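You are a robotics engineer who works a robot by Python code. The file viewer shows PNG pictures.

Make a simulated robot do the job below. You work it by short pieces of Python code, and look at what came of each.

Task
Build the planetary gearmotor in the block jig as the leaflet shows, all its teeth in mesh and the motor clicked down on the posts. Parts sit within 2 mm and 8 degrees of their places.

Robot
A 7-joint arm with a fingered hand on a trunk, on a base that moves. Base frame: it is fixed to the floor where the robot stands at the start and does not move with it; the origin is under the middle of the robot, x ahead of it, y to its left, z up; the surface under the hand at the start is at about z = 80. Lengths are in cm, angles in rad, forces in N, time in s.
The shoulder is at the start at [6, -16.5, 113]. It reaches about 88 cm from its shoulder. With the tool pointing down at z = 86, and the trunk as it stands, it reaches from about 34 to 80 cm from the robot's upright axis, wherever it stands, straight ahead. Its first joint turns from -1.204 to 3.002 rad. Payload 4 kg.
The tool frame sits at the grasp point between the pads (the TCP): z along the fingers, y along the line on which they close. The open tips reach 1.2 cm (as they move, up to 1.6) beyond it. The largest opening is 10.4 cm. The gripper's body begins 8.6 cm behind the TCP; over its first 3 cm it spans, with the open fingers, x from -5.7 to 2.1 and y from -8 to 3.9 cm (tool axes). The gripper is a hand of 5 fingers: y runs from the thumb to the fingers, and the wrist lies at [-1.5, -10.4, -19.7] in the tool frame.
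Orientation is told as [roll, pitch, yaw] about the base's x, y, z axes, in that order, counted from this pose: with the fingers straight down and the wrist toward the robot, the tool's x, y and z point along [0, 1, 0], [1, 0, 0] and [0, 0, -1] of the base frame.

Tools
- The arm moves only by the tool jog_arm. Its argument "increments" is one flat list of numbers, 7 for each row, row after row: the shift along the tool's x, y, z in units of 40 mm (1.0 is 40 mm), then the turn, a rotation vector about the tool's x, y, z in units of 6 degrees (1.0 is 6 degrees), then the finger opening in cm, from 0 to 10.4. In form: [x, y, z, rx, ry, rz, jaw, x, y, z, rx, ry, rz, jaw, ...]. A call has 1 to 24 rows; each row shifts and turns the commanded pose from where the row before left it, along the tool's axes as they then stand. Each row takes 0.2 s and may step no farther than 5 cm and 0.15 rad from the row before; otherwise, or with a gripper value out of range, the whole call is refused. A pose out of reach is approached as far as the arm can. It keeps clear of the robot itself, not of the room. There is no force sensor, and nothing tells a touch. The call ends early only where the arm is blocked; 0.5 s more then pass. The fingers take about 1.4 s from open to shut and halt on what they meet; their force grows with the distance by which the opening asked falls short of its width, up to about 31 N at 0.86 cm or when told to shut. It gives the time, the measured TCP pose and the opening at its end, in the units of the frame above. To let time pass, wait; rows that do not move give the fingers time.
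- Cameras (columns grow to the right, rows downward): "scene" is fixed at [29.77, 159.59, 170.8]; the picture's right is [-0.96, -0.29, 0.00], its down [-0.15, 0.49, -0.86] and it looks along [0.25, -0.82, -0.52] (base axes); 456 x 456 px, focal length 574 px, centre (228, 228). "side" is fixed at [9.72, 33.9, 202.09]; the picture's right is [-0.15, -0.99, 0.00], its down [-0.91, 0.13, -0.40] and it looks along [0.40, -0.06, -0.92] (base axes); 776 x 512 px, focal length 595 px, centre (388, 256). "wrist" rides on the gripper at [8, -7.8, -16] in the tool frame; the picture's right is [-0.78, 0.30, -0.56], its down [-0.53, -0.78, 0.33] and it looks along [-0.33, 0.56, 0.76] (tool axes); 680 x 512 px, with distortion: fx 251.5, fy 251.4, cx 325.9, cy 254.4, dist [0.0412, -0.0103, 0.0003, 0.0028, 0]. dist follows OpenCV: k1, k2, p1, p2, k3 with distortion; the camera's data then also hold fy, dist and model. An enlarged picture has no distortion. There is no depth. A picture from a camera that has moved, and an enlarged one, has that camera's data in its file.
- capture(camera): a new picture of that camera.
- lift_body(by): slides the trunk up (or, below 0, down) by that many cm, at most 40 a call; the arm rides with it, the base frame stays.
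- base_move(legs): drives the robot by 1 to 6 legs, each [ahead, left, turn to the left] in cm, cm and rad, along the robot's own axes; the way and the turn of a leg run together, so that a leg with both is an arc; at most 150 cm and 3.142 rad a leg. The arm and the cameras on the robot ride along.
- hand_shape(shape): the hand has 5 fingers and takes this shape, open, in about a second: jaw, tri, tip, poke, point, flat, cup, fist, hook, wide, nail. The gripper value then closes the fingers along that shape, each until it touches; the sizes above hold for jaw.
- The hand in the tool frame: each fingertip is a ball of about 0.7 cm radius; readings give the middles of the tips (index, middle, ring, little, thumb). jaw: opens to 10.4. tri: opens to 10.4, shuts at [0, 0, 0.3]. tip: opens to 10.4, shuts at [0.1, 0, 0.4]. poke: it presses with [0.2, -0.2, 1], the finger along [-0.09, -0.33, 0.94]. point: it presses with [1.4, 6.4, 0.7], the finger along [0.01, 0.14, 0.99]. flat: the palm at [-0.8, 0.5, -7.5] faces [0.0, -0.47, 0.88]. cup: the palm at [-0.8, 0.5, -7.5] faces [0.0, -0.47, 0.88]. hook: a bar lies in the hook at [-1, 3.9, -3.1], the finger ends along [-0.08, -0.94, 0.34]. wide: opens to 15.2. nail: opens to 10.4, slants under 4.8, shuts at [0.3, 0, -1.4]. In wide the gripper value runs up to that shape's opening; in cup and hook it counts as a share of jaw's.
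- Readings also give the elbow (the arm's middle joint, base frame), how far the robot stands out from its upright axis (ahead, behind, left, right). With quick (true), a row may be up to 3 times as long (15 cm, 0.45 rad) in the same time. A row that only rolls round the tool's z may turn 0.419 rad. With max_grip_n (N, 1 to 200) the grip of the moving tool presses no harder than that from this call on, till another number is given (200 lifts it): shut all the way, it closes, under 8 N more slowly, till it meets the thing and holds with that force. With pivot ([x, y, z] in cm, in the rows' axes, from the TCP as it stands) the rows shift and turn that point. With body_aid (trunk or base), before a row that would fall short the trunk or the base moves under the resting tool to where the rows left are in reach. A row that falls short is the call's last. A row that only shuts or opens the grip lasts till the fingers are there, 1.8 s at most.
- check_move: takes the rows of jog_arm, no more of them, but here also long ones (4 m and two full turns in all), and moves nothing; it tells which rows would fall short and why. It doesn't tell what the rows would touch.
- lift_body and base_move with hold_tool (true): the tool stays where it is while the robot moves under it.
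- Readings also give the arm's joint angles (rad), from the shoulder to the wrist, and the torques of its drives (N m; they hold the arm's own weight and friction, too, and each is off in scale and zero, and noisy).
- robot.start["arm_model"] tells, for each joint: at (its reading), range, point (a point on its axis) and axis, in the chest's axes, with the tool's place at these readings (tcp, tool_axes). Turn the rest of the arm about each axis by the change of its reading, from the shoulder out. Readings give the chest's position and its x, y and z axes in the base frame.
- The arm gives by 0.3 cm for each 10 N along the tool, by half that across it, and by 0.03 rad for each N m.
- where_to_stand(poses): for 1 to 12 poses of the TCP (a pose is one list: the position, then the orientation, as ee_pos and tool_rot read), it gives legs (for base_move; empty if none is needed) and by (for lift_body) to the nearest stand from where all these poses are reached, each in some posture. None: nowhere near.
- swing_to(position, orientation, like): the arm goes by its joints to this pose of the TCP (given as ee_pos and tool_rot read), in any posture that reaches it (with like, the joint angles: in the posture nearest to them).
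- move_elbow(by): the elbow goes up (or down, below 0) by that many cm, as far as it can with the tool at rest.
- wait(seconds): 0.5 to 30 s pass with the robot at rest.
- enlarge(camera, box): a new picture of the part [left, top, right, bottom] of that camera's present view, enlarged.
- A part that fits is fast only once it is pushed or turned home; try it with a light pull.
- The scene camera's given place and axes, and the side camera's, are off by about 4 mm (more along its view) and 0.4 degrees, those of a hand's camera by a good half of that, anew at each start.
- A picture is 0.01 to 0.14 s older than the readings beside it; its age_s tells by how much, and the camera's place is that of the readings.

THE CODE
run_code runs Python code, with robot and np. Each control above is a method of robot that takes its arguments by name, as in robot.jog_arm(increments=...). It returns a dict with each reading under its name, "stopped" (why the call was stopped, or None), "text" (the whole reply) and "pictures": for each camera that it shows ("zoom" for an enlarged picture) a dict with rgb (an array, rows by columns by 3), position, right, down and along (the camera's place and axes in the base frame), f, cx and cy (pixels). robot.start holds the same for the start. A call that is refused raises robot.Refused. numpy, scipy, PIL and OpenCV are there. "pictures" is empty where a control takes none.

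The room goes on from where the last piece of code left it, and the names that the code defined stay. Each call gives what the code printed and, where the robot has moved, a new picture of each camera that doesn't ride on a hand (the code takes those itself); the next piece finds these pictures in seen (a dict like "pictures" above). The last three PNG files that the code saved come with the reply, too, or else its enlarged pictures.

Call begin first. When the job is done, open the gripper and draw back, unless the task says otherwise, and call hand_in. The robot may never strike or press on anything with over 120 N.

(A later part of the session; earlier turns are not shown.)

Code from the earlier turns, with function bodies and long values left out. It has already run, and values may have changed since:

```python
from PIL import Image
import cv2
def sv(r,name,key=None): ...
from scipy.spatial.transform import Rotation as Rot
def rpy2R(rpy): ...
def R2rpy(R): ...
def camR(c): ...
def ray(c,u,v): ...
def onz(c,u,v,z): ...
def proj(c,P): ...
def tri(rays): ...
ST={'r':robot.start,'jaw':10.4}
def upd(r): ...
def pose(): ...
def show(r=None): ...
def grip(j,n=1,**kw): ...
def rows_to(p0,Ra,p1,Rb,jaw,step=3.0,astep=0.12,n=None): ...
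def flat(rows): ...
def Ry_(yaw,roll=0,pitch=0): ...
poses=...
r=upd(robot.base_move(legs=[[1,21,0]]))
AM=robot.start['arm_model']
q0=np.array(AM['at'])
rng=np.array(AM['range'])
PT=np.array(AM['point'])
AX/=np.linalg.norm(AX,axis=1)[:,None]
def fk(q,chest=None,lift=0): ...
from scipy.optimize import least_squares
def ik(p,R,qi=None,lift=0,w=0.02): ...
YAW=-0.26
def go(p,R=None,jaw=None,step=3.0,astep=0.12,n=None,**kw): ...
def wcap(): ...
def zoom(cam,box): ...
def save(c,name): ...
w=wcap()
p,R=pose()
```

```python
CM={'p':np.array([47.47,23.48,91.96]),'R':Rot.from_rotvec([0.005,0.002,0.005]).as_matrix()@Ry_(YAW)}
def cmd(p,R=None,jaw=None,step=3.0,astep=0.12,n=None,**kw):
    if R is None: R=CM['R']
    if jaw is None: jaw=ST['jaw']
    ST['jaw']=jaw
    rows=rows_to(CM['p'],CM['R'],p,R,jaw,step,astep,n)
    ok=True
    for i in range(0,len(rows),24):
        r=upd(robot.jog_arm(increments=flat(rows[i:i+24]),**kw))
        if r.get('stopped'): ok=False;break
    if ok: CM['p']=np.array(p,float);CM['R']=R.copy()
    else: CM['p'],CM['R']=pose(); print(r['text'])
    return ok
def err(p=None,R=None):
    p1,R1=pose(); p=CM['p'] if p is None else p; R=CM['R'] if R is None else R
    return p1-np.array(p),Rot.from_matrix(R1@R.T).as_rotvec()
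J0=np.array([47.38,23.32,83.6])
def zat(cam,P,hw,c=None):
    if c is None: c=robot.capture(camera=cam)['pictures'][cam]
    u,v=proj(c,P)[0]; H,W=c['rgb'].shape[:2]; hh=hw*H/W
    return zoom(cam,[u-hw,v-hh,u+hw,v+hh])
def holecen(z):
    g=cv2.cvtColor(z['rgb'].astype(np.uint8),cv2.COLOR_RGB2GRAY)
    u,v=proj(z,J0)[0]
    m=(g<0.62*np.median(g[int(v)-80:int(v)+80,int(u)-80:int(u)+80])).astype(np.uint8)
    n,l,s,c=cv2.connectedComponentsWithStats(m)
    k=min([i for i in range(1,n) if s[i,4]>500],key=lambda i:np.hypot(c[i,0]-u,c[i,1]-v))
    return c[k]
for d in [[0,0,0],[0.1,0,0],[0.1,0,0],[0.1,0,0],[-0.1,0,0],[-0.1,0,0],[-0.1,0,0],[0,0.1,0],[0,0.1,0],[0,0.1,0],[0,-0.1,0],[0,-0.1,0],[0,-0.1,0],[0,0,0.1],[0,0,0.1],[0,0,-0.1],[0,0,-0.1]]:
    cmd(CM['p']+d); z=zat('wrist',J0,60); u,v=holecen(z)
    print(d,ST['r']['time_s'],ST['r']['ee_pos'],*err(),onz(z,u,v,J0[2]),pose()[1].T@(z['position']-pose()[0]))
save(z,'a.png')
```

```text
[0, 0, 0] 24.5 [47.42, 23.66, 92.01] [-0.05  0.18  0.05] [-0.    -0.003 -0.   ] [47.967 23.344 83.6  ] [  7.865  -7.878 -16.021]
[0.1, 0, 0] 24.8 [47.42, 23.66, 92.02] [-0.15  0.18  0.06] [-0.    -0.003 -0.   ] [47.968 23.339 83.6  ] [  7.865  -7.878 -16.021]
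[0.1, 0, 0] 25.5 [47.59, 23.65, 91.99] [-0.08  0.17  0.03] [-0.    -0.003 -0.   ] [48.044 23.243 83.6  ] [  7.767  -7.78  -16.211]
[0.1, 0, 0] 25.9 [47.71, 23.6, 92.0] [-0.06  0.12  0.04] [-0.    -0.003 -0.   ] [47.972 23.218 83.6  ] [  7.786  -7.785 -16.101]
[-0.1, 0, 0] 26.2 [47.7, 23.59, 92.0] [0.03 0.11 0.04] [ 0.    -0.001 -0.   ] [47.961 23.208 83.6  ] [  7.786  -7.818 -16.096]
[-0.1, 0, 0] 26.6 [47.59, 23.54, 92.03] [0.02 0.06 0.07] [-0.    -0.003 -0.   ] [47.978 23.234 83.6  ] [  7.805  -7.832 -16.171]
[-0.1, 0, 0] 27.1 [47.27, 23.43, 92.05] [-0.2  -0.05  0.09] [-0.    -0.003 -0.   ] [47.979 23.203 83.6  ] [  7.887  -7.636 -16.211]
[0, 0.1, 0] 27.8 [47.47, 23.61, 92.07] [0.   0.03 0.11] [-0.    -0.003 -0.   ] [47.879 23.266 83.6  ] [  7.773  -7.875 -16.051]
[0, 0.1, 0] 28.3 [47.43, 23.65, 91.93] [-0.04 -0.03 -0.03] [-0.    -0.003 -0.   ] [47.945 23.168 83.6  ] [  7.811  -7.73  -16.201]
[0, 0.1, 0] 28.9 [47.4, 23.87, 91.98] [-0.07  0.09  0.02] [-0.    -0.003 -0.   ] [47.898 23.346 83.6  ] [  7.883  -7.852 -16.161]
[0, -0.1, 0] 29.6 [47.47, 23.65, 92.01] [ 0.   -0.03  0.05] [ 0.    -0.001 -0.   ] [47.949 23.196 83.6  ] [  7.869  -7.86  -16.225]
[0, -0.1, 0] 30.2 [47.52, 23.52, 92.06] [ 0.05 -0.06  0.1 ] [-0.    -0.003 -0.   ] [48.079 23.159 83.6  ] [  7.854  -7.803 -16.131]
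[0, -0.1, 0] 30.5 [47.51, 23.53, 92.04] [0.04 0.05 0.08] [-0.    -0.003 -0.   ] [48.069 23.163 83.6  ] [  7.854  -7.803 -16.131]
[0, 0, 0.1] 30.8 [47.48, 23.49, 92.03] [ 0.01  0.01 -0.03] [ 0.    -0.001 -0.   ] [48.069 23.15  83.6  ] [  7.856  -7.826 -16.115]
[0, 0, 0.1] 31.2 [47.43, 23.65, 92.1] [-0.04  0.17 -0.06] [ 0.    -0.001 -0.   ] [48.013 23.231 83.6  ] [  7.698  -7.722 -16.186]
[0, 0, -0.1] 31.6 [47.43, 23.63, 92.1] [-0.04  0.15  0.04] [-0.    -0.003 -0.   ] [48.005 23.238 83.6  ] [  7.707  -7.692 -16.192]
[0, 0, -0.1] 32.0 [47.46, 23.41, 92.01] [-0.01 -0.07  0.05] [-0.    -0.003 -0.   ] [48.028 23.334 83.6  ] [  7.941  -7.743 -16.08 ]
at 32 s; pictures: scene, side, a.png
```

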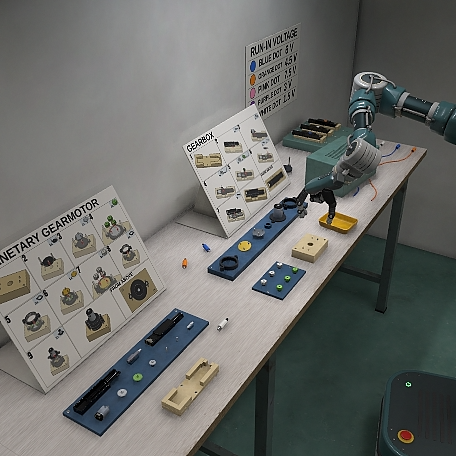

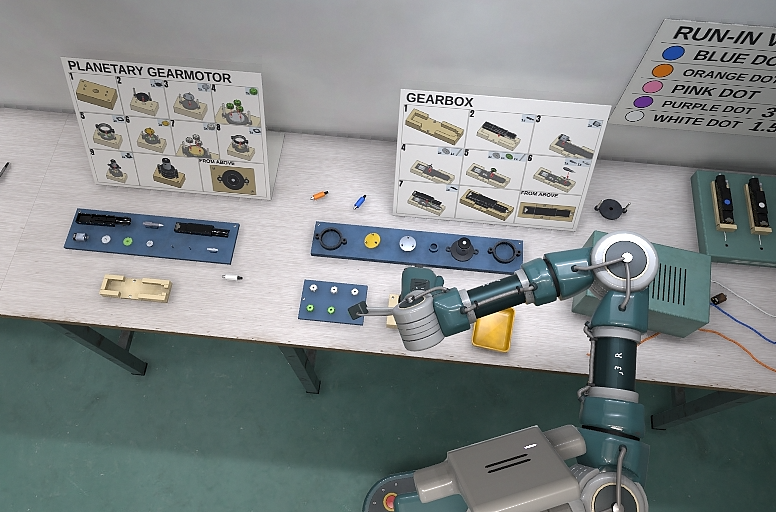

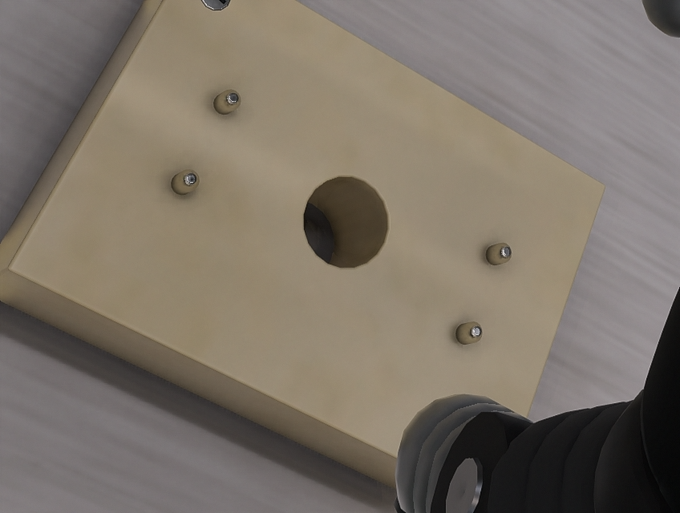

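```python
CAM={'t':np.array([7.82,-7.79,-16.14]),'R':camR(w)@R}
def withpose(z,p=None,R=None):
    p=CM['p'] if p is None else p; R=CM['R'] if R is None else R
    z=dict(z); Rc=CAM['R']@R.T
    z['position']=p+R@CAM['t']; z['right'],z['down'],z['along']=Rc
    return z
z=zat('wrist',J0,60);print({k:v for k,v in z.items() if k!='rgb'})
for d in [[0,0,0],[0.1,0,0],[0.1,0,0],[0.1,0,0],[-0.1,0,0],[-0.1,0,0],[-0.1,0,0],[0,0.1,0],[0,0.1,0],[0,0.1,0],[0,-0.1,0],[0,-0.1,0],[0,-0.1,0],[0,0,0.1],[0,0,0.1],[0,0,-0.1],[0,0,-0.1],[0,0,2],[0,0,-2],[2,0,0],[-2,0,0],[0,2,0],[0,-2,0],[0,-2,0],[0,2,0]]:
    cmd(CM['p']+d); z=zat('wrist',J0,60); u,v=holecen(z);P1=onz(withpose(z),u,v,J0[2])
    upd(robot.wait(seconds=0.7)); z=zat('wrist',J0,60); u,v=holecen(z)
    print(d,ST['r']['time_s'],P1,onz(withpose(z),u,v,J0[2]),ST['r']['joint angles'])
```

```text
{'position': array([ 41.95,  32.97, 108.13]), 'right': array([ 0.091, -0.827,  0.554]), 'down': array([-0.887, -0.321, -0.332]), 'along': array([ 0.453, -0.461, -0.763]), 'f': 1430.5, 'cx': 624.7, 'cy': -100.7, 'age_s': 0.045}
[0, 0, 0] 33.0 [47.964 23.267 83.6  ] [47.957 23.269 83.6  ] [1.738, 0.386, -1.772, 2.112, 1.04, -1.639, 2.002]
[0.1, 0, 0] 34.2 [47.989 23.253 83.6  ] [47.971 23.249 83.6  ] [1.737, 0.386, -1.772, 2.108, 1.038, -1.637, 2.0]
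[0.1, 0, 0] 35.4 [47.994 23.266 83.6  ] [47.983 23.277 83.6  ] [1.738, 0.387, -1.77, 2.107, 1.04, -1.637, 1.997]
[0.1, 0, 0] 36.7 [47.997 23.224 83.6  ] [48.005 23.236 83.6  ] [1.737, 0.386, -1.77, 2.103, 1.038, -1.635, 1.995]
[-0.1, 0, 0] 37.9 [48.042 23.201 83.6  ] [48.056 23.184 83.6  ] [1.735, 0.384, -1.77, 2.107, 1.038, -1.639, 1.998]
[-0.1, 0, 0] 39.3 [48.087 23.237 83.6  ] [48.037 23.251 83.6  ] [1.735, 0.386, -1.77, 2.112, 1.038, -1.641, 2.0]
[-0.1, 0, 0] 40.4 [48.078 23.212 83.6  ] [48.088 23.202 83.6  ] [1.735, 0.384, -1.77, 2.115, 1.038, -1.642, 2.005]
[0, 0.1, 0] 41.8 [48.138 23.221 83.6  ] [48.051 23.251 83.6  ] [1.735, 0.382, -1.768, 2.112, 1.038, -1.644, 2.004]
[0, 0.1, 0] 43.0 [48.025 23.244 83.6  ] [48.016 23.247 83.6  ] [1.742, 0.377, -1.78, 2.11, 1.042, -1.634, 2.011]
[0, 0.1, 0] 44.2 [47.977 23.282 83.6  ] [47.975 23.274 83.6  ] [1.744, 0.375, -1.778, 2.107, 1.044, -1.635, 2.011]
[0, -0.1, 0] 45.2 [47.979 23.175 83.6  ] [48.01  23.189 83.6  ] [1.742, 0.375, -1.778, 2.108, 1.044, -1.635, 2.011]
[0, -0.1, 0] 46.5 [48.008 23.205 83.6  ] [48.034 23.22  83.6  ] [1.742, 0.38, -1.78, 2.112, 1.04, -1.634, 2.011]
[0, -0.1, 0] 47.7 [48.025 23.263 83.6  ] [48.008 23.268 83.6  ] [1.744, 0.384, -1.778, 2.114, 1.042, -1.634, 2.007]
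[0, 0, 0.1] 49.1 [48.05  23.277 83.6  ] [48.02  23.227 83.6  ] [1.744, 0.384, -1.777, 2.114, 1.044, -1.635, 2.007]
[0, 0, 0.1] 50.1 [47.98  23.209 83.6  ] [47.956 23.216 83.6  ] [1.745, 0.384, -1.777, 2.112, 1.044, -1.634, 2.004]
[0, 0, -0.1] 51.2 [47.94  23.254 83.6  ] [47.968 23.271 83.6  ] [1.744, 0.386, -1.777, 2.112, 1.044, -1.634, 2.005]
[0, 0, -0.1] 52.4 [47.988 23.282 83.6  ] [47.996 23.288 83.6  ] [1.742, 0.386, -1.778, 2.114, 1.04, -1.634, 2.007]
[0, 0, 2] 53.8 [47.92  23.297 83.6  ] [47.903 23.306 83.6  ] [1.772, 0.393, -1.74, 2.112, 1.087, -1.653, 1.979]
[0, 0, -2] 55.1 [47.859 23.326 83.6  ] [47.894 23.268 83.6  ] [1.735, 0.386, -1.768, 2.11, 1.037, -1.641, 2.0]
[2, 0, 0] 56.5 [48.037 23.304 83.6  ] [48.034 23.311 83.6  ] [1.745, 0.389, -1.784, 2.053, 1.038, -1.597, 1.953]
[-2, 0, 0] 57.7 [48.017 23.352 83.6  ] [48.02  23.313 83.6  ] [1.745, 0.386, -1.773, 2.115, 1.047, -1.637, 2.005]
[0, 2, 0] 59.2 [48.012 23.322 83.6  ] [48.011 23.291 83.6  ] [1.733, 0.323, -1.761, 2.07, 1.052, -1.653, 2.019]
[0, -2, 0] 60.6 [48.064 23.235 83.6  ] [48.037 23.162 83.6  ] [1.738, 0.38, -1.782, 2.112, 1.037, -1.634, 2.012]
[0, -2, 0] 62.0 [48.112 23.057 83.6  ] [48.073 23.077 83.6  ] [1.74, 0.443, -1.787, 2.152, 1.023, -1.623, 1.991]
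[0, 2, 0] 63.5 [48.064 23.149 83.6  ] [48.077 23.153 83.6  ] [1.728, 0.382, -1.773, 2.114, 1.031, -1.642, 2.009]
at 63 s; pictures: scene, side, 231_zoom.png, 234_zoom.png, 237_zoom.png
```

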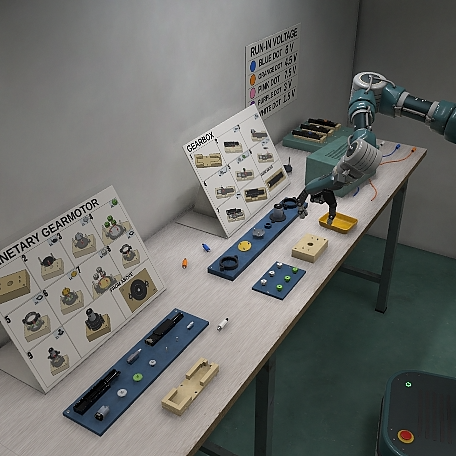

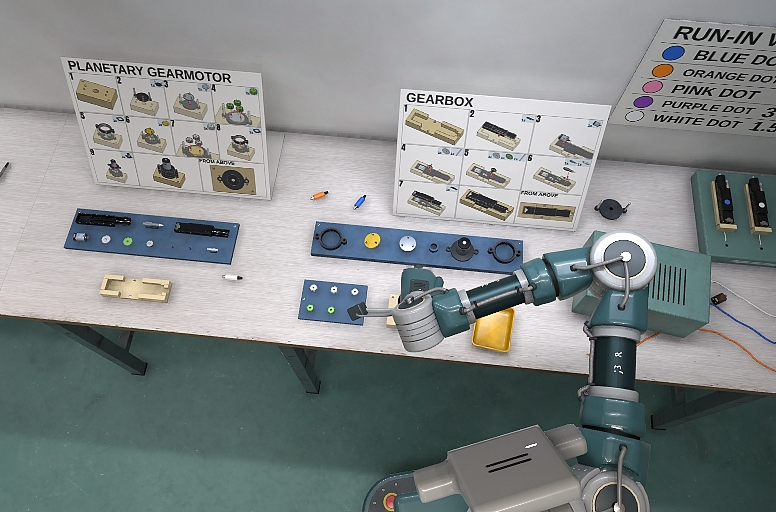

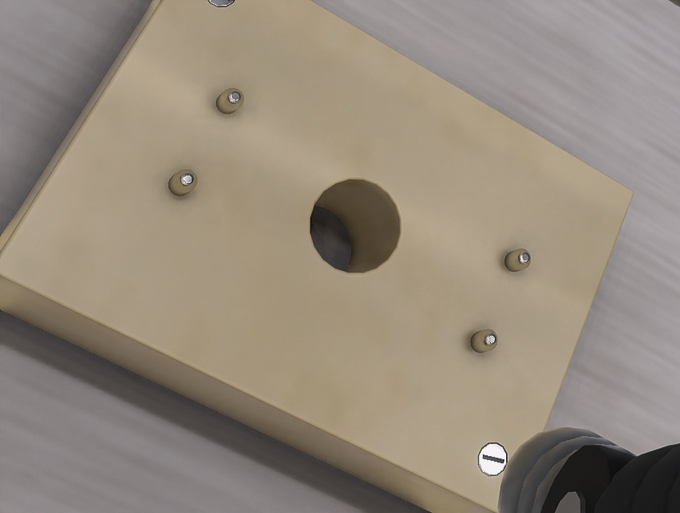

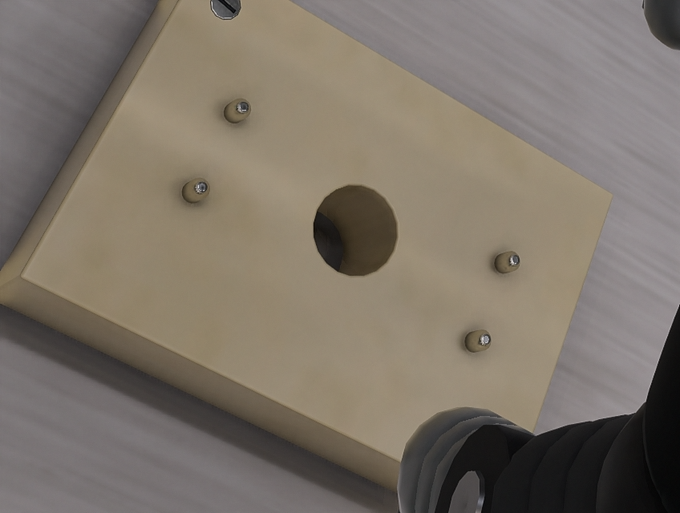

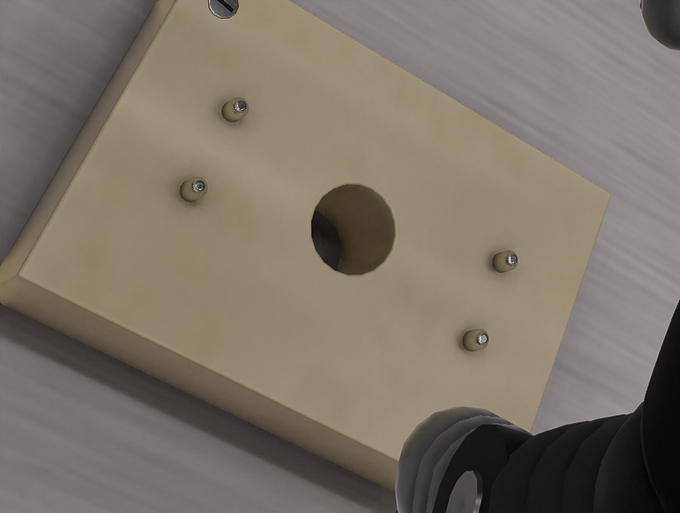

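```python
def snap(cam,P,hw,base=None):
    z=zat(cam,P,hw,base); z['cp']=CM['p'].copy(); z['cR']=CM['R'].copy(); z['rp'],z['rR']=pose(); z['q']=ST['r']['joint angles']
    return z
V=[]
views=[([0,0,9],-0.26,0,0),([0,-4,6],-0.26,0,0),([-3,-8,8],-0.26,0,0),([-4,-9,13],-0.5,0,0),([-4,-3,7],-0.5,0,0),([1,-5,7],0.1,0,0),([3,-5,7],0.5,0,0),([5,-3,7],0.9,0,0),([5,0,7],1.3,0,0),([7,-3,12],1.3,0,0),([3,-1,8],1.0,0.2,0),([2,-4,8],0.5,-0.2,0),([1,-4,8],0.2,0,0.2),([0,-4,8],0.0,0,-0.2),([0,-4,8],-0.26,-0.2,0),([0,-3,5],-0.26,0,0)]
grip(9)
for d,y,ro,pi in views:
    ok=cmd(J0+[0.5,0,0]+np.array(d),Ry_(y,ro,pi)); upd(robot.wait(seconds=0.6))
    w=wcap(); z=snap('wrist',J0+[0.5,0,0],85,w); V.append((w,z)); print(ok,*err(),ST['r']['joint angles'])
def mosaic(ims,nc,s=0.5):
    ims=[cv2.resize(np.asarray(i['rgb'] if isinstance(i,dict) else i).astype(np.uint8),None,fx=s,fy=s,interpolation=cv2.INTER_AREA) for i in ims]
    h=max(i.shape[0] for i in ims);w=max(i.shape[1] for i in ims)
    nr=(len(ims)+nc-1)//nc; M=np.zeros((nr*h,nc*w,3),np.uint8)
    for k,i in enumerate(ims): M[k//nc*h:k//nc*h+i.shape[0],k%nc*w:k%nc*w+i.shape[1]]=i
    return M
save(mosaic([z for w,z in V],4),'a.png')
```

```text
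True [-0.11  0.03 -0.04] [-0.006 -0.003 -0.007] [1.738, 0.38, -1.765, 2.098, 1.045, -1.649, 1.995]
True [-0.19  0.15  0.23] [-0.005 -0.001 -0.007] [1.721, 0.496, -1.836, 2.169, 0.969, -1.593, 1.988]
True [-0.03  0.04  0.02] [-0.005 -0.001 -0.007] [1.773, 0.639, -1.834, 2.328, 0.991, -1.614, 1.983]
True [-0.21 -0.04  0.1 ] [ 0.002 -0.     0.002] [1.874, 0.604, -1.754, 2.32, 1.218, -1.772, 2.168]
True [-0.49  0.04 -0.08] [0.    0.001 0.   ] [1.749, 0.375, -1.833, 2.22, 1.117, -1.768, 2.334]
True [-0.22  0.05  0.17] [-0.008 -0.002 -0.005] [1.805, 0.646, -1.904, 2.204, 0.935, -1.283, 1.614]
True [-0.09 -0.07  0.1 ] [ 0.     0.001 -0.   ] [1.819, 0.745, -1.936, 2.108, 1.045, -0.93, 1.087]
True [-0.03 -0.09  0.22] [-0.001 -0.    -0.001] [1.815, 0.707, -1.95, 1.929, 1.412, -0.695, 0.422]
True [-0.07  0.01  0.19] [-0.002  0.006 -0.005] [1.716, 0.63, -1.836, 1.763, 1.815, -0.747, -0.269]
True [-0.26 -0.06  0.3 ] [-0.002  0.006 -0.005] [1.78, 0.684, -1.772, 1.705, 1.953, -0.874, -0.389]
True [0.05 0.05 0.22] [ 0.    -0.004 -0.003] [1.772, 0.702, -1.897, 1.848, 1.801, -0.682, 0.105]
True [-0.2   0.02  0.12] [-0.005 -0.003 -0.004] [1.962, 0.569, -2.053, 2.168, 0.967, -1.077, 1.258]
True [-0.06  0.12  0.12] [-0.005 -0.002 -0.001] [1.946, 0.574, -1.993, 2.051, 1.297, -1.115, 1.358]
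True [-0.13 -0.07  0.2 ] [-0.005  0.004 -0.001] [1.911, 0.52, -2.059, 2.321, 0.737, -1.405, 1.99]
True [-0.14  0.02  0.15] [ 0.002  0.003 -0.002] [1.918, 0.337, -1.97, 2.075, 1.194, -1.59, 1.943]
True [-0.21  0.04  0.16] [-0.006 -0.    -0.004] [1.847, 0.415, -2.002, 2.147, 1.014, -1.461, 2.089]
at 91 s; pictures: scene, side, a.png
```

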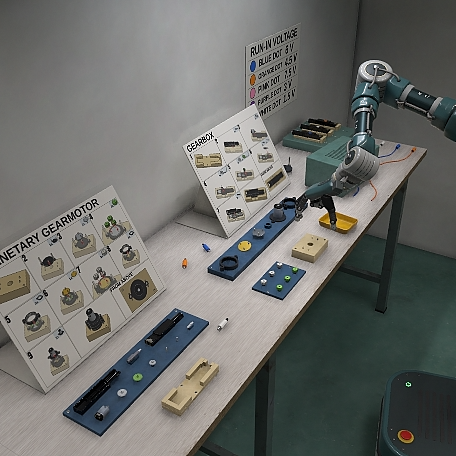

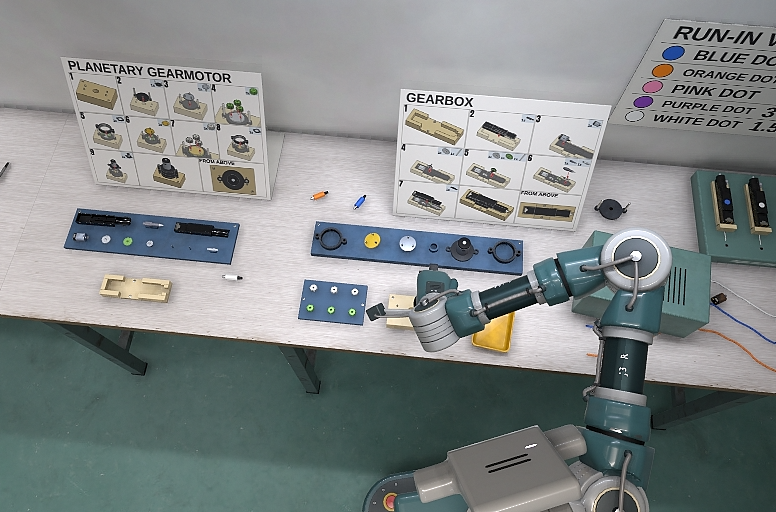

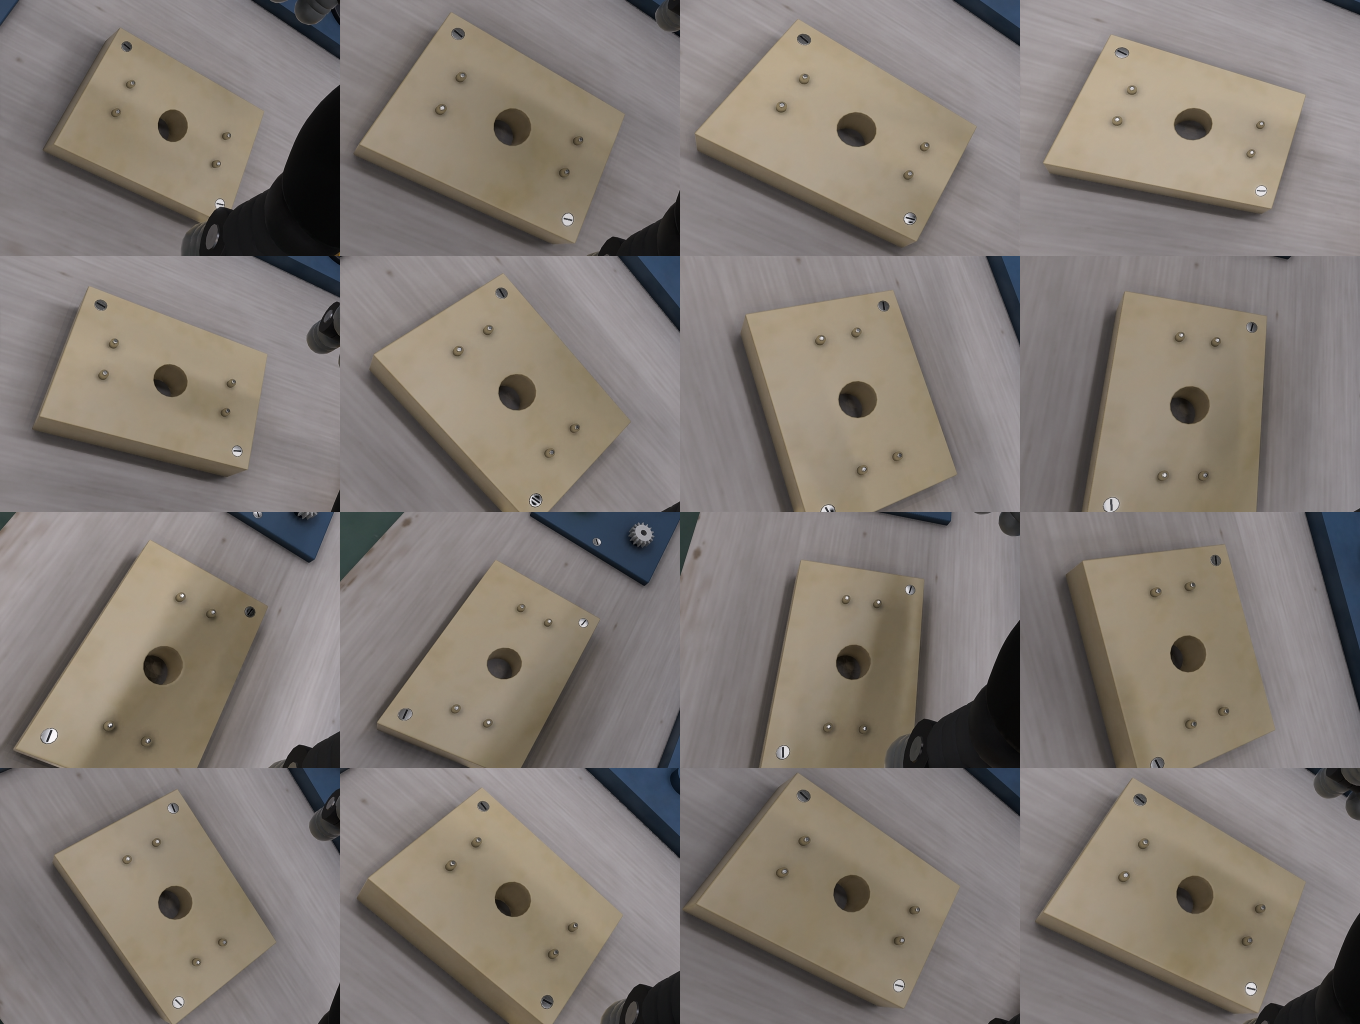

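```python
from scipy.ndimage import map_coordinates, gaussian_filter
def Rz(a): return Rot.from_rotvec([0,0,a]).as_matrix()
def circ(c,r,n=48,a0=0,a1=2*np.pi,R=None):
    a=np.linspace(a0,a1,n,endpoint=False)+(a1-a0)/n/2
    P=np.c_[np.cos(a)*r,np.sin(a)*r,0*a];T=np.c_[-np.sin(a),np.cos(a),0*a]
    if R is not None: P=P@R.T;T=T@R.T
    return P+np.array(c,float),T
def seg(a,b,n=20,m=0.06):
    a=np.array(a,float);b=np.array(b,float);t=np.linspace(m,1-m,n)[:,None]
    return a+(b-a)*t,np.tile((b-a)/np.linalg.norm(b-a),(n,1))
def cat(*L): return np.vstack([l[0] for l in L]),np.vstack([l[1] for l in L])
def pj(K,Rc,tc,P):
    q=(P-tc)@Rc.T; return np.c_[q[:,0]/q[:,2]*K['f']+K['cx'],q[:,1]/q[:,2]*K['f']+K['cy']]
def prep(z,s=0.8):
    if 'sm' not in z: z['sm']=gaussian_filter(np.sqrt(z['rgb'].astype(np.float32)+4)*16,(s,s,0))
    return z['sm']
def edges(z,uv,uv2,rad,thr=2.0,pol=None,bias=0.0):
    im=prep(z);t=uv2-uv;t/=np.linalg.norm(t,axis=1)[:,None]+1e-12;n=np.c_[t[:,1],-t[:,0]]
    s=np.arange(-rad-1,rad+1.01,0.5);prof=0
    for o in (-1.5,0,1.5):
        X=uv[:,None,:]+n[:,None,:]*s[None,:,None]+t[:,None,:]*o
        prof=prof+np.stack([map_coordinates(im[...,k],[X[...,1]-0.5,X[...,0]-0.5],order=1,mode='nearest') for k in range(3)],-1)/3
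    d=(prof[:,2:]-prof[:,:-2]); ss=s[1:-1]
    lum=d.mean(-1); g=np.sqrt(lum**2+4*((d-lum[...,None])**2).sum(-1))
    if pol is not None: 
        pl=np.broadcast_to(np.array(pol,float),(len(uv),))[:,None]; g=g*((pl==0)|(np.sign(lum)==pl))
    k=(g*(1-bias*np.abs(ss)/rad))[:,1:-1].argmax(1)+1;i=np.arange(len(uv));a,b,c_=g[i,k-1],g[i,k],g[i,k+1]
    off=ss[k]+0.5*np.clip(0.5*(a-c_)/np.minimum(a-2*b+c_,-1e-6),-1,1)
    H,W=im.shape[:2]; E=uv+n*off[:,None]
    ok=(b>thr)&(b>=a)&(b>=c_)&(E[:,0]>3)&(E[:,0]<W-3)&(E[:,1]>3)&(E[:,1]<H-3)
    return E,n,ok
def draw(z,uv,col=(255,0,0),im=None,s=1,r=1):
    if im is None: im=cv2.resize(z['rgb'].astype(np.uint8),None,fx=s,fy=s,interpolation=cv2.INTER_CUBIC)
    for u,v in uv:
        if abs(u)<5000 and abs(v)<5000: cv2.circle(im,(int(round((u*s-0.5)*16)),int(round((v*s-0.5)*16))),int(r*16),col,-1,cv2.LINE_AA,4)
    return im
# first guess from corners of view 1 and others
z=V[1][1]
cs=[onz(z,(u-340)*2,v*2,83.6) for u,v in [(451,12),(625,114),(577,241),(355,146)]]
print(np.array(cs),[np.linalg.norm(cs[i]-cs[i-1]) for i in range(4)])
print(onz(z,(458-340)*2,33*2,83.6),onz(z,(568-340)*2,219*2,83.6))
print(tri([ray(z,*holecen(z)) for w,z in V if 1]))
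```

```text
[[52.348 26.974 83.6  ]
 [49.943 17.744 83.6  ]
 [43.765 19.292 83.6  ]
 [45.974 28.711 83.6  ]] [np.float64(6.605915397128511), np.float64(9.538825012200595), np.float64(6.368832912889952), np.float64(9.674650807509105)]
[51.488 26.443 83.6  ] [44.601 19.878 83.6  ]
(array([48.386, 22.672, 81.989]), [0.13476467780587956, 0.08740341662102621, 0.2044510935961595, 0.3621343461037571, 0.22736852985343106, 0.04855508627990061, 0.04997057874395335, 0.16542308698704639, 0.20884251251225242, 0.24231567008587312, 0.1657242507153416, 0.0915289230564832, 0.18433888981406682, 0.2777190224008186, 0.061980456857000966, 0.10842999859022429])
at 91 s; pictures: none, as the robot has not moved
```

```python
def jigmodel(J,parts='all'):
    x,y,zz,yaw,hl,hw,rh,sx,sy,rs=J; R=Rz(yaw);c=np.array([x,y,zz])
    C=[c+R@np.array(v) for v in [(hw,hl,0),(hw,-hl,0),(-hw,-hl,0),(-hw,hl,0)]]
    L=[seg(C[i],C[(i+1)%4],24 if i%2==0 else 16) for i in range(4)]
    if parts=='all': L+=[circ(c,rh,32)]
    L+=[circ(c+R@np.array([sx,sy,0.02]),rs,16),circ(c+R@np.array([-sx,-sy,0.02]),rs,16)]
    return cat(*L)
def camcorr(z,x):  # x: rotvec(3), trans(3) in camera frame
    Rc=camR(z); return Rot.from_rotvec(x[:3]).as_matrix()@Rc, z['position']+Rc.T@x[3:6]
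def jigcorners(z):
    im=z['rgb'].astype(float); m=((im[...,0]-im[...,2])/(im.sum(-1)+1)>0.055).astype(np.uint8)
    return m
# initial: corners clicked from mosaic
clk={0:[(120,27),(264,112),None,(56,144)],1:[(451,12),(625,114),(577,241),(355,146)],2:[(798,20),(976,126),(916,241),(695,133)],3:[(1112,35),(1305,94),(1274,208),(1043,163)],4:[(89,286),(267,354),(248,468),(40,416)],5:[(504,273),(630,423),None,(375,354)],6:[(894,291),(957,474),None,(746,315)],8:[(267,604),None,None,(149,540)],9:[(599,618),None,(378,722),(496,560)],11:[(1225,545),(1275,730),None,(1084,561)],12:[(178,789),(275,941),None,(55,856)]}
for k in range(4):
    print(tri([ray(V[i][1],(c[k][0]-340*(i%4))*2,(c[k][1]-256*(i//4))*2) for i,c in clk.items() if c[k]]))
```

```text
(array([53.008, 26.731, 82.058]), [0.15747354232112806, 0.09946679747010156, 0.15097467129070458, 0.27820854001115447, 0.22905596236709866, 0.07706950101254562, 0.14107027370667574, 0.21203095514803108, 0.28349846313672034, 0.10288653354911657, 0.12163984044924783])
(array([50.376, 17.008, 82.269]), [0.11778768586248571, 0.05758168967295821, 0.1476221791484854, 0.33404387652818723, 0.1963027811364211, 0.18658778881393312, 0.18468472035750103, 0.19632482887210323, 0.18192481060334734])
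(array([43.861, 18.657, 82.037]), [0.05937077756596446, 0.12078504471476041, 0.15216062423897078, 0.1706157677861147, 0.2924837842234774])
(array([46.326, 28.476, 82.006]), [0.22098139774603096, 0.21310812982026603, 0.20760095441642076, 0.33440582922765794, 0.22134894627075632, 0.07463205818875782, 0.041029398748819675, 0.2240506944497151, 0.22296375044515676, 0.06648373321818829, 0.1975461025272249])
at 91 s; pictures: none, as the robot has not moved
```

```python
J=np.array([48.39,22.72,82.09,-0.26,5.07,3.42,0.8,2.72,4.35,0.28]); X=np.zeros(6); D=np.zeros((len(V),6))
def camv(z,X,d):
    Rc,tc=camcorr(z,X); return Rot.from_rotvec(d[:3]).as_matrix()@Rc, tc+Rc.T@d[3:]
# init with clicks + hole
def corners(J):
    x,y,zz,yaw,hl,hw=J[:6]; R=Rz(yaw);c=np.array([x,y,zz])
    return np.array([c+R@np.array(v) for v in [(hw,hl,0),(hw,-hl,0),(-hw,-hl,0),(-hw,hl,0)]])
def f0(x):
    Jx=np.r_[x[:6],J[6:]];r=[]
    for i,c in clk.items():
        z=V[i][1];uv=pj(z,*camcorr(z,x[6:]),corners(Jx))
        for k in range(4):
            if c[k]: r+=list(uv[k]-[(c[k][0]-340*(i%4))*2,(c[k][1]-256*(i//4))*2])
    return np.r_[np.array(r)/3,x[6:9]/0.006,x[9:]/0.3]
s=least_squares(f0,np.r_[J[:6],X]);J[:6]=s.x[:6];X=s.x[6:];print(s.x,np.std(s.fun))
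def bundle(rad):
    global J,X,D
    obs=[]
    for i,(w,z) in enumerate(V):
        P,T=jigmodel(J);Rc,tc=camv(z,X,D[i]);E,n,ok=edges(z,pj(z,Rc,tc,P),pj(z,Rc,tc,P+0.01*T),rad,thr=2.0)
        obs.append((E,n,ok))
    def f(x):
        P,T=jigmodel(x[:10]);r=[]
        for i,(w,z) in enumerate(V):
            E,n,ok=obs[i];e=((pj(z,*camv(z,x[10:16],x[16+6*i:22+6*i]),P)-E)*n).sum(1)[ok]/0.6
            sc=rad/4; r.append(np.sign(e)*sc*np.sqrt(np.log1p((e/sc)**2)))
        d=x[16:].reshape(-1,6)
        return np.r_[np.concatenate(r),x[10:13]/0.006,x[13:16]/0.3,(d[:,:3]/0.0015).ravel(),(d[:,3:]/0.05).ravel()]
    s=least_squares(f,np.r_[J,X,D.ravel()],max_nfev=15,x_scale='jac');J=s.x[:10];X=s.x[10:16];D=s.x[16:].reshape(-1,6)
    print(rad,J,X,D.std(0),np.std(s.fun)); return s
for rad in [14,10,6,4,3]: s=bundle(rad)
print(np.sqrt(np.diag(np.linalg.inv(s.jac.T@s.jac)))[:16])
save(mosaic([draw(z,pj(z,*camv(z,X,D[i]),jigmodel(J)[0]),r=2) for i,(w,z) in enumerate(V)],4),'a.png')
```

```text
[48.472 22.553 82.793 -0.256  4.944  3.347  0.002 -0.003 -0.001  0.221 -0.127  0.271] 1.0093962039146287
14 [48.445 22.545 82.799 -0.25   4.983  3.389  0.854  2.687  4.332  0.113] [-0.005 -0.003  0.006  0.247 -0.023  0.118] [0.001 0.001 0.001 0.039 0.044 0.053] 2.014064699688481
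10 [48.448 22.536 82.784 -0.249  4.975  3.384  0.855  2.638  4.443  0.025] [-0.005 -0.004  0.006  0.184 -0.     0.162] [0.001 0.001 0.001 0.04  0.048 0.05 ] 1.4619369261830335
6 [48.441 22.547 82.752 -0.251  4.972  3.379  0.855  2.66   4.473  0.001] [-0.002 -0.004  0.005  0.167 -0.051  0.202] [0.001 0.001 0.001 0.038 0.046 0.054] 0.9285918574232022
4 [48.448 22.536 82.744 -0.253  4.971  3.378  0.855  2.673  4.477 -0.   ] [-0.001 -0.003  0.004  0.187 -0.064  0.229] [0.001 0.001 0.001 0.037 0.042 0.06 ] 0.6665800944262676
3 [48.449 22.533 82.743 -0.254  4.968  3.375  0.854  2.68   4.473  0.   ] [-0.    -0.003  0.003  0.182 -0.072  0.249] [0.001 0.001 0.001 0.036 0.042 0.062] 0.522435175485683
[0.028 0.028 0.136 0.004 0.022 0.015 0.004 0.012 0.02  0.001 0.002 0.001 0.003 0.079 0.058 0.115]
at 91 s; pictures: a.png
```

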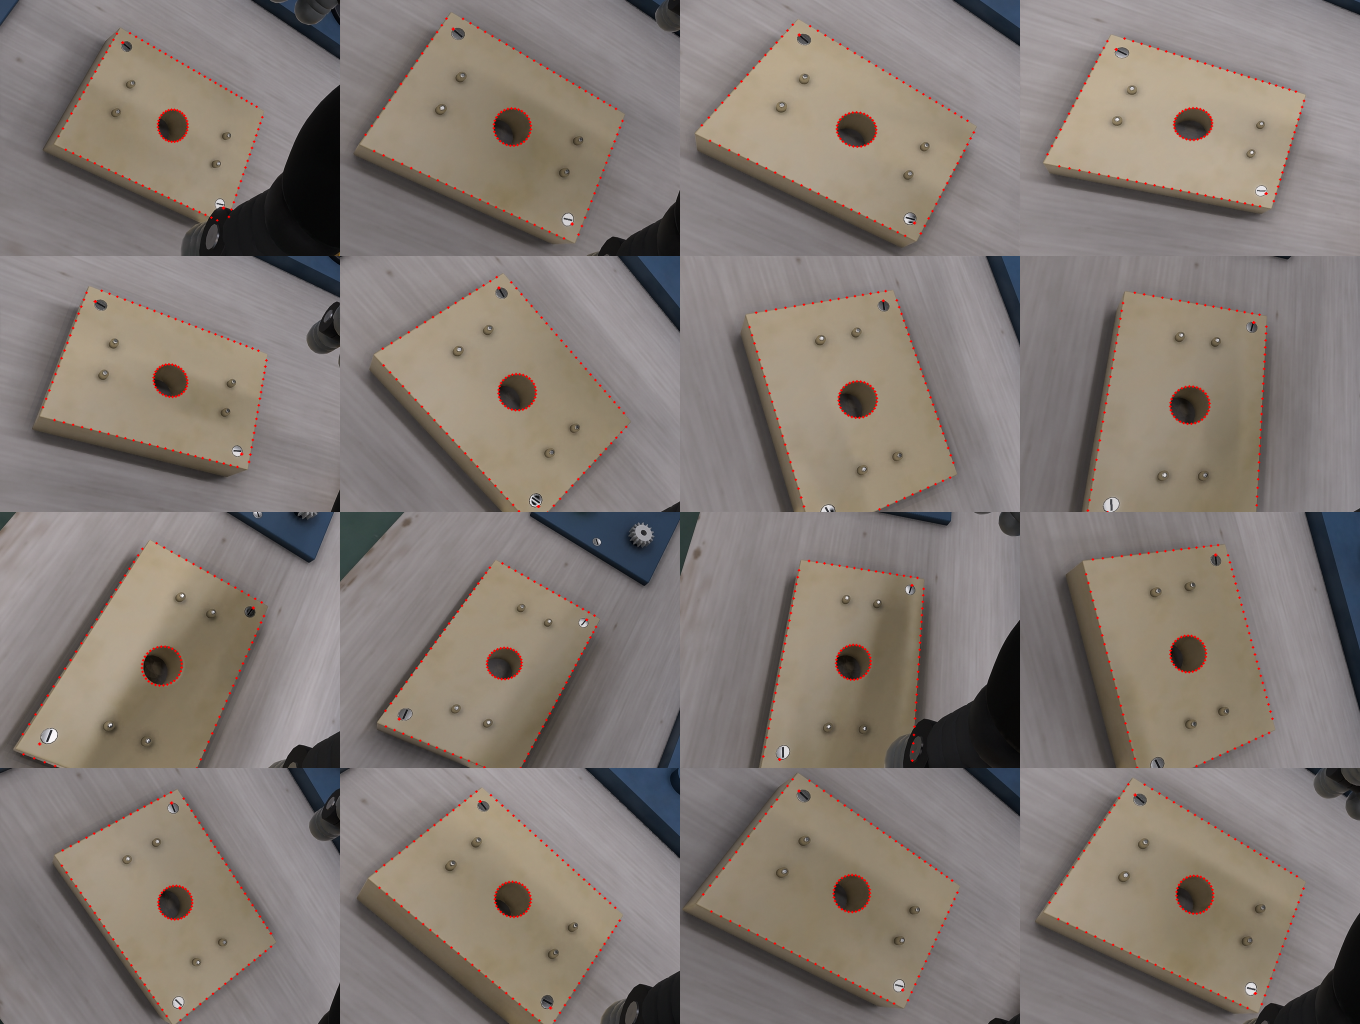

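```python
Jc=J[:3].copy()
def tojig(P): return (np.array(P)-J[:3])@Rz(J[3])
z=V[1][1]; Rc,tc=camv(z,X,D[1])
def fixz(z,Rc,tc):
    z=dict(z);z['position']=tc;z['right'],z['down'],z['along']=Rc;return z
zz=fixz(z,Rc,tc);print(tojig(onz(zz,(458-340)*2,33*2,J[2])),tojig(onz(zz,(568-340)*2,219*2,J[2])))
J[7:]=[2.6,4.18,0.28]
views=[([2,6,8],-0.26,0,0),([5,14,7],-0.26,0,0),([7,13,12],0.3,0,0),([10,6,14],0.3,0,0),([9,-8,12],-0.26,0,0),([4,-16,12],-0.26,0,0),([-4,-14,9],-0.26,0,0),([-6,-4,16],0,0,0),([-2,4,5],0.2,0,0)]
for d,y,ro,pi in views:
    ok=cmd(Jc+np.array(d),Ry_(y,ro,pi)); upd(robot.wait(seconds=0.6))
    w=wcap(); z=snap('wrist',Jc,75,w); V.append((w,z)); print(ok,*err(),ST['r']['joint angles'])
D=np.vstack([D,np.zeros((len(V)-len(D),6))])
save(mosaic([draw(z,pj(z,*camv(z,X,D[i]),jigmodel(J)[0]),r=2) for i,(w,z) in enumerate(V)][16:],3),'a.png')
save(mosaic([w for w,z in V][16:],3,0.7),'b.png')
```

```text
[2.641 4.212 0.   ] [-2.56 -4.2   0.  ]
True [-0.019  0.207  0.187] [-0.007  0.002 -0.004] [1.84, 0.188, -1.904, 1.899, 1.131, -1.489, 2.033]
True [-0.119  0.007  0.017] [-0.007  0.002 -0.004] [1.759, -0.03, -1.866, 1.59, 1.134, -1.485, 1.948]
Traceback (most recent call last):
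  File "code15", line 12, in <module>
    w=wcap(); z=snap('wrist',Jc,75,w); V.append((w,z)); print(ok,*err(),ST['r']['joint angles'])
                ~~~~^^^^^^^^^^^^^^^^^
  File "code11", line 3, in snap
    z=zat(cam,P,hw,base); z['cp']=CM['p'].copy(); z['cR']=CM['R'].copy(); z['rp'],z['rR']=pose(); z['q']=ST['r']['joint angles']
  File "code9", line 22, in zat
    return zoom(cam,[u-hw,v-hh,u+hw,v+hh])
  File "code8", line 15, in zoom
    def zoom(cam,box): return robot.enlarge(camera=cam,box=[float(x) for x in box])['pictures']['zoom']
                              ~~~~~~~~~~~~~^^^^^^^^^^^^^^^^^^^^^^^^^^^^^^^^^^^^^^^^
Refused: 518.8569481666804 is not a number from 0 to 512
at 97 s; pictures: scene, side, 308_zoom.png, 312_zoom.png
```

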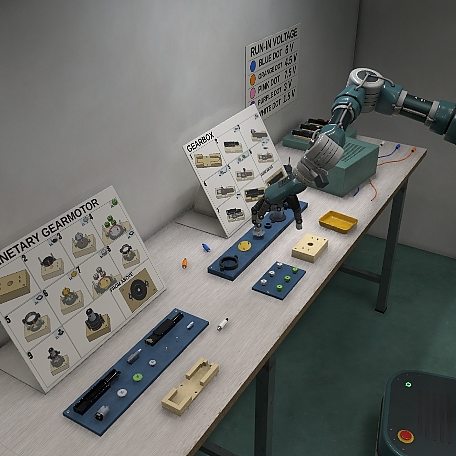

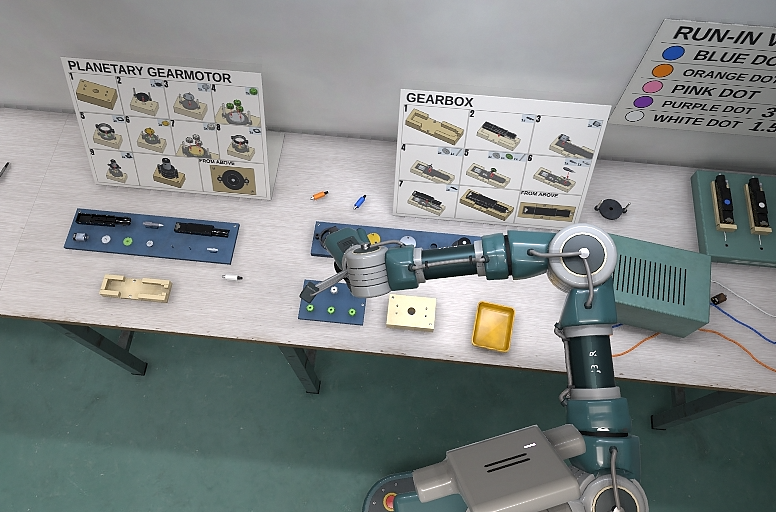

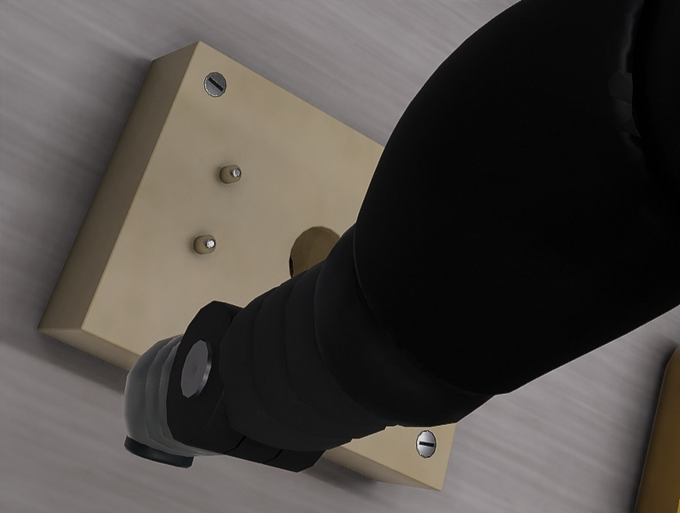

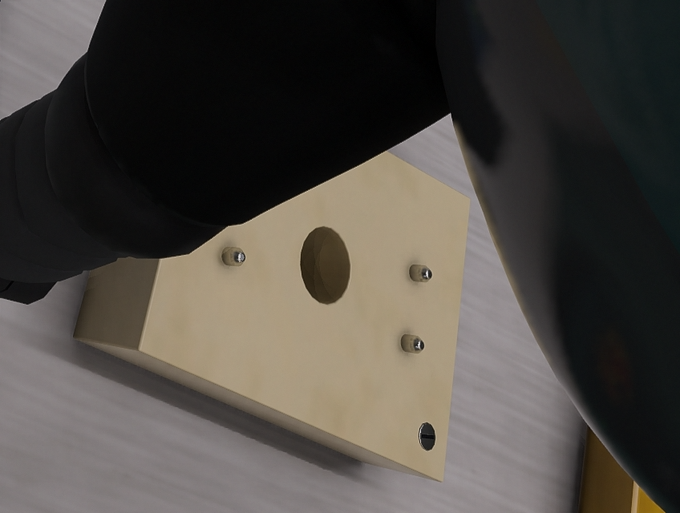

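```python
def zat(cam,P,hw,c=None):
    if c is None: c=robot.capture(camera=cam)['pictures'][cam]
    u,v=proj(c,P)[0]; H,W=c['rgb'].shape[:2]; hh=hw*H/W
    u=np.clip(u,hw,W-hw);v=np.clip(v,hh,H-hh)
    return zoom(cam,[max(0,u-hw),max(0,v-hh),min(W,u+hw),min(H,v+hh)])
w=wcap()
g1=snap('wrist',[53,40,82],110,w); g2=snap('wrist',[67,37,83],57,w); g3=snap('wrist',[65,28,83],57,w)
for d,y,ro,pi in views[2:]:
    ok=cmd(Jc+np.array(d),Ry_(y,ro,pi)); upd(robot.wait(seconds=0.6))
    w=wcap(); z=snap('wrist',Jc,75,w); V.append((w,z)); print(ok,*err(),ST['r']['joint angles'])
D=np.vstack([D,np.zeros((len(V)-len(D),6))])
save(mosaic([draw(z,pj(z,*camv(z,X,D[i]),jigmodel(J)[0]),r=2) for i,(w,z) in enumerate(V)][16:],3),'a.png')
save(mosaic([w for w,z in V][16:],3,0.7),'b.png')
save(mosaic([g1,g2,g3],2,1),'c.png')
```

```text
True [-0.059  0.097  0.127] [-0.001 -0.004 -0.005] [1.812, 0.18, -1.798, 1.689, 1.134, -1.166, 1.368]
True [0.021 0.087 0.147] [-0.001 -0.004 -0.006] [1.861, 0.358, -1.813, 1.721, 1.204, -1.105, 1.213]
True [ 0.041 -0.003  0.107] [-0.003 -0.004  0.002] [1.887, 0.59, -1.908, 1.916, 1.1, -1.36, 1.67]
True [-0.119  0.057  0.117] [-0.003 -0.004  0.002] [1.936, 0.878, -1.946, 2.159, 1.047, -1.361, 1.621]
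True [-0.119 -0.183  0.197] [-0.005 -0.005  0.002] [1.887, 0.885, -1.977, 2.416, 0.942, -1.48, 1.861]
True [-0.229  0.017  0.127] [-0.005 -0.004  0.002] [2.018, 0.627, -1.791, 2.379, 1.211, -1.466, 1.787]
True [-0.129 -0.043  0.177] [-0.006 -0.    -0.003] [1.747, 0.389, -1.929, 2.143, 0.876, -1.29, 1.74]
at 109 s; pictures: scene, side, a.png, b.png, c.png
```

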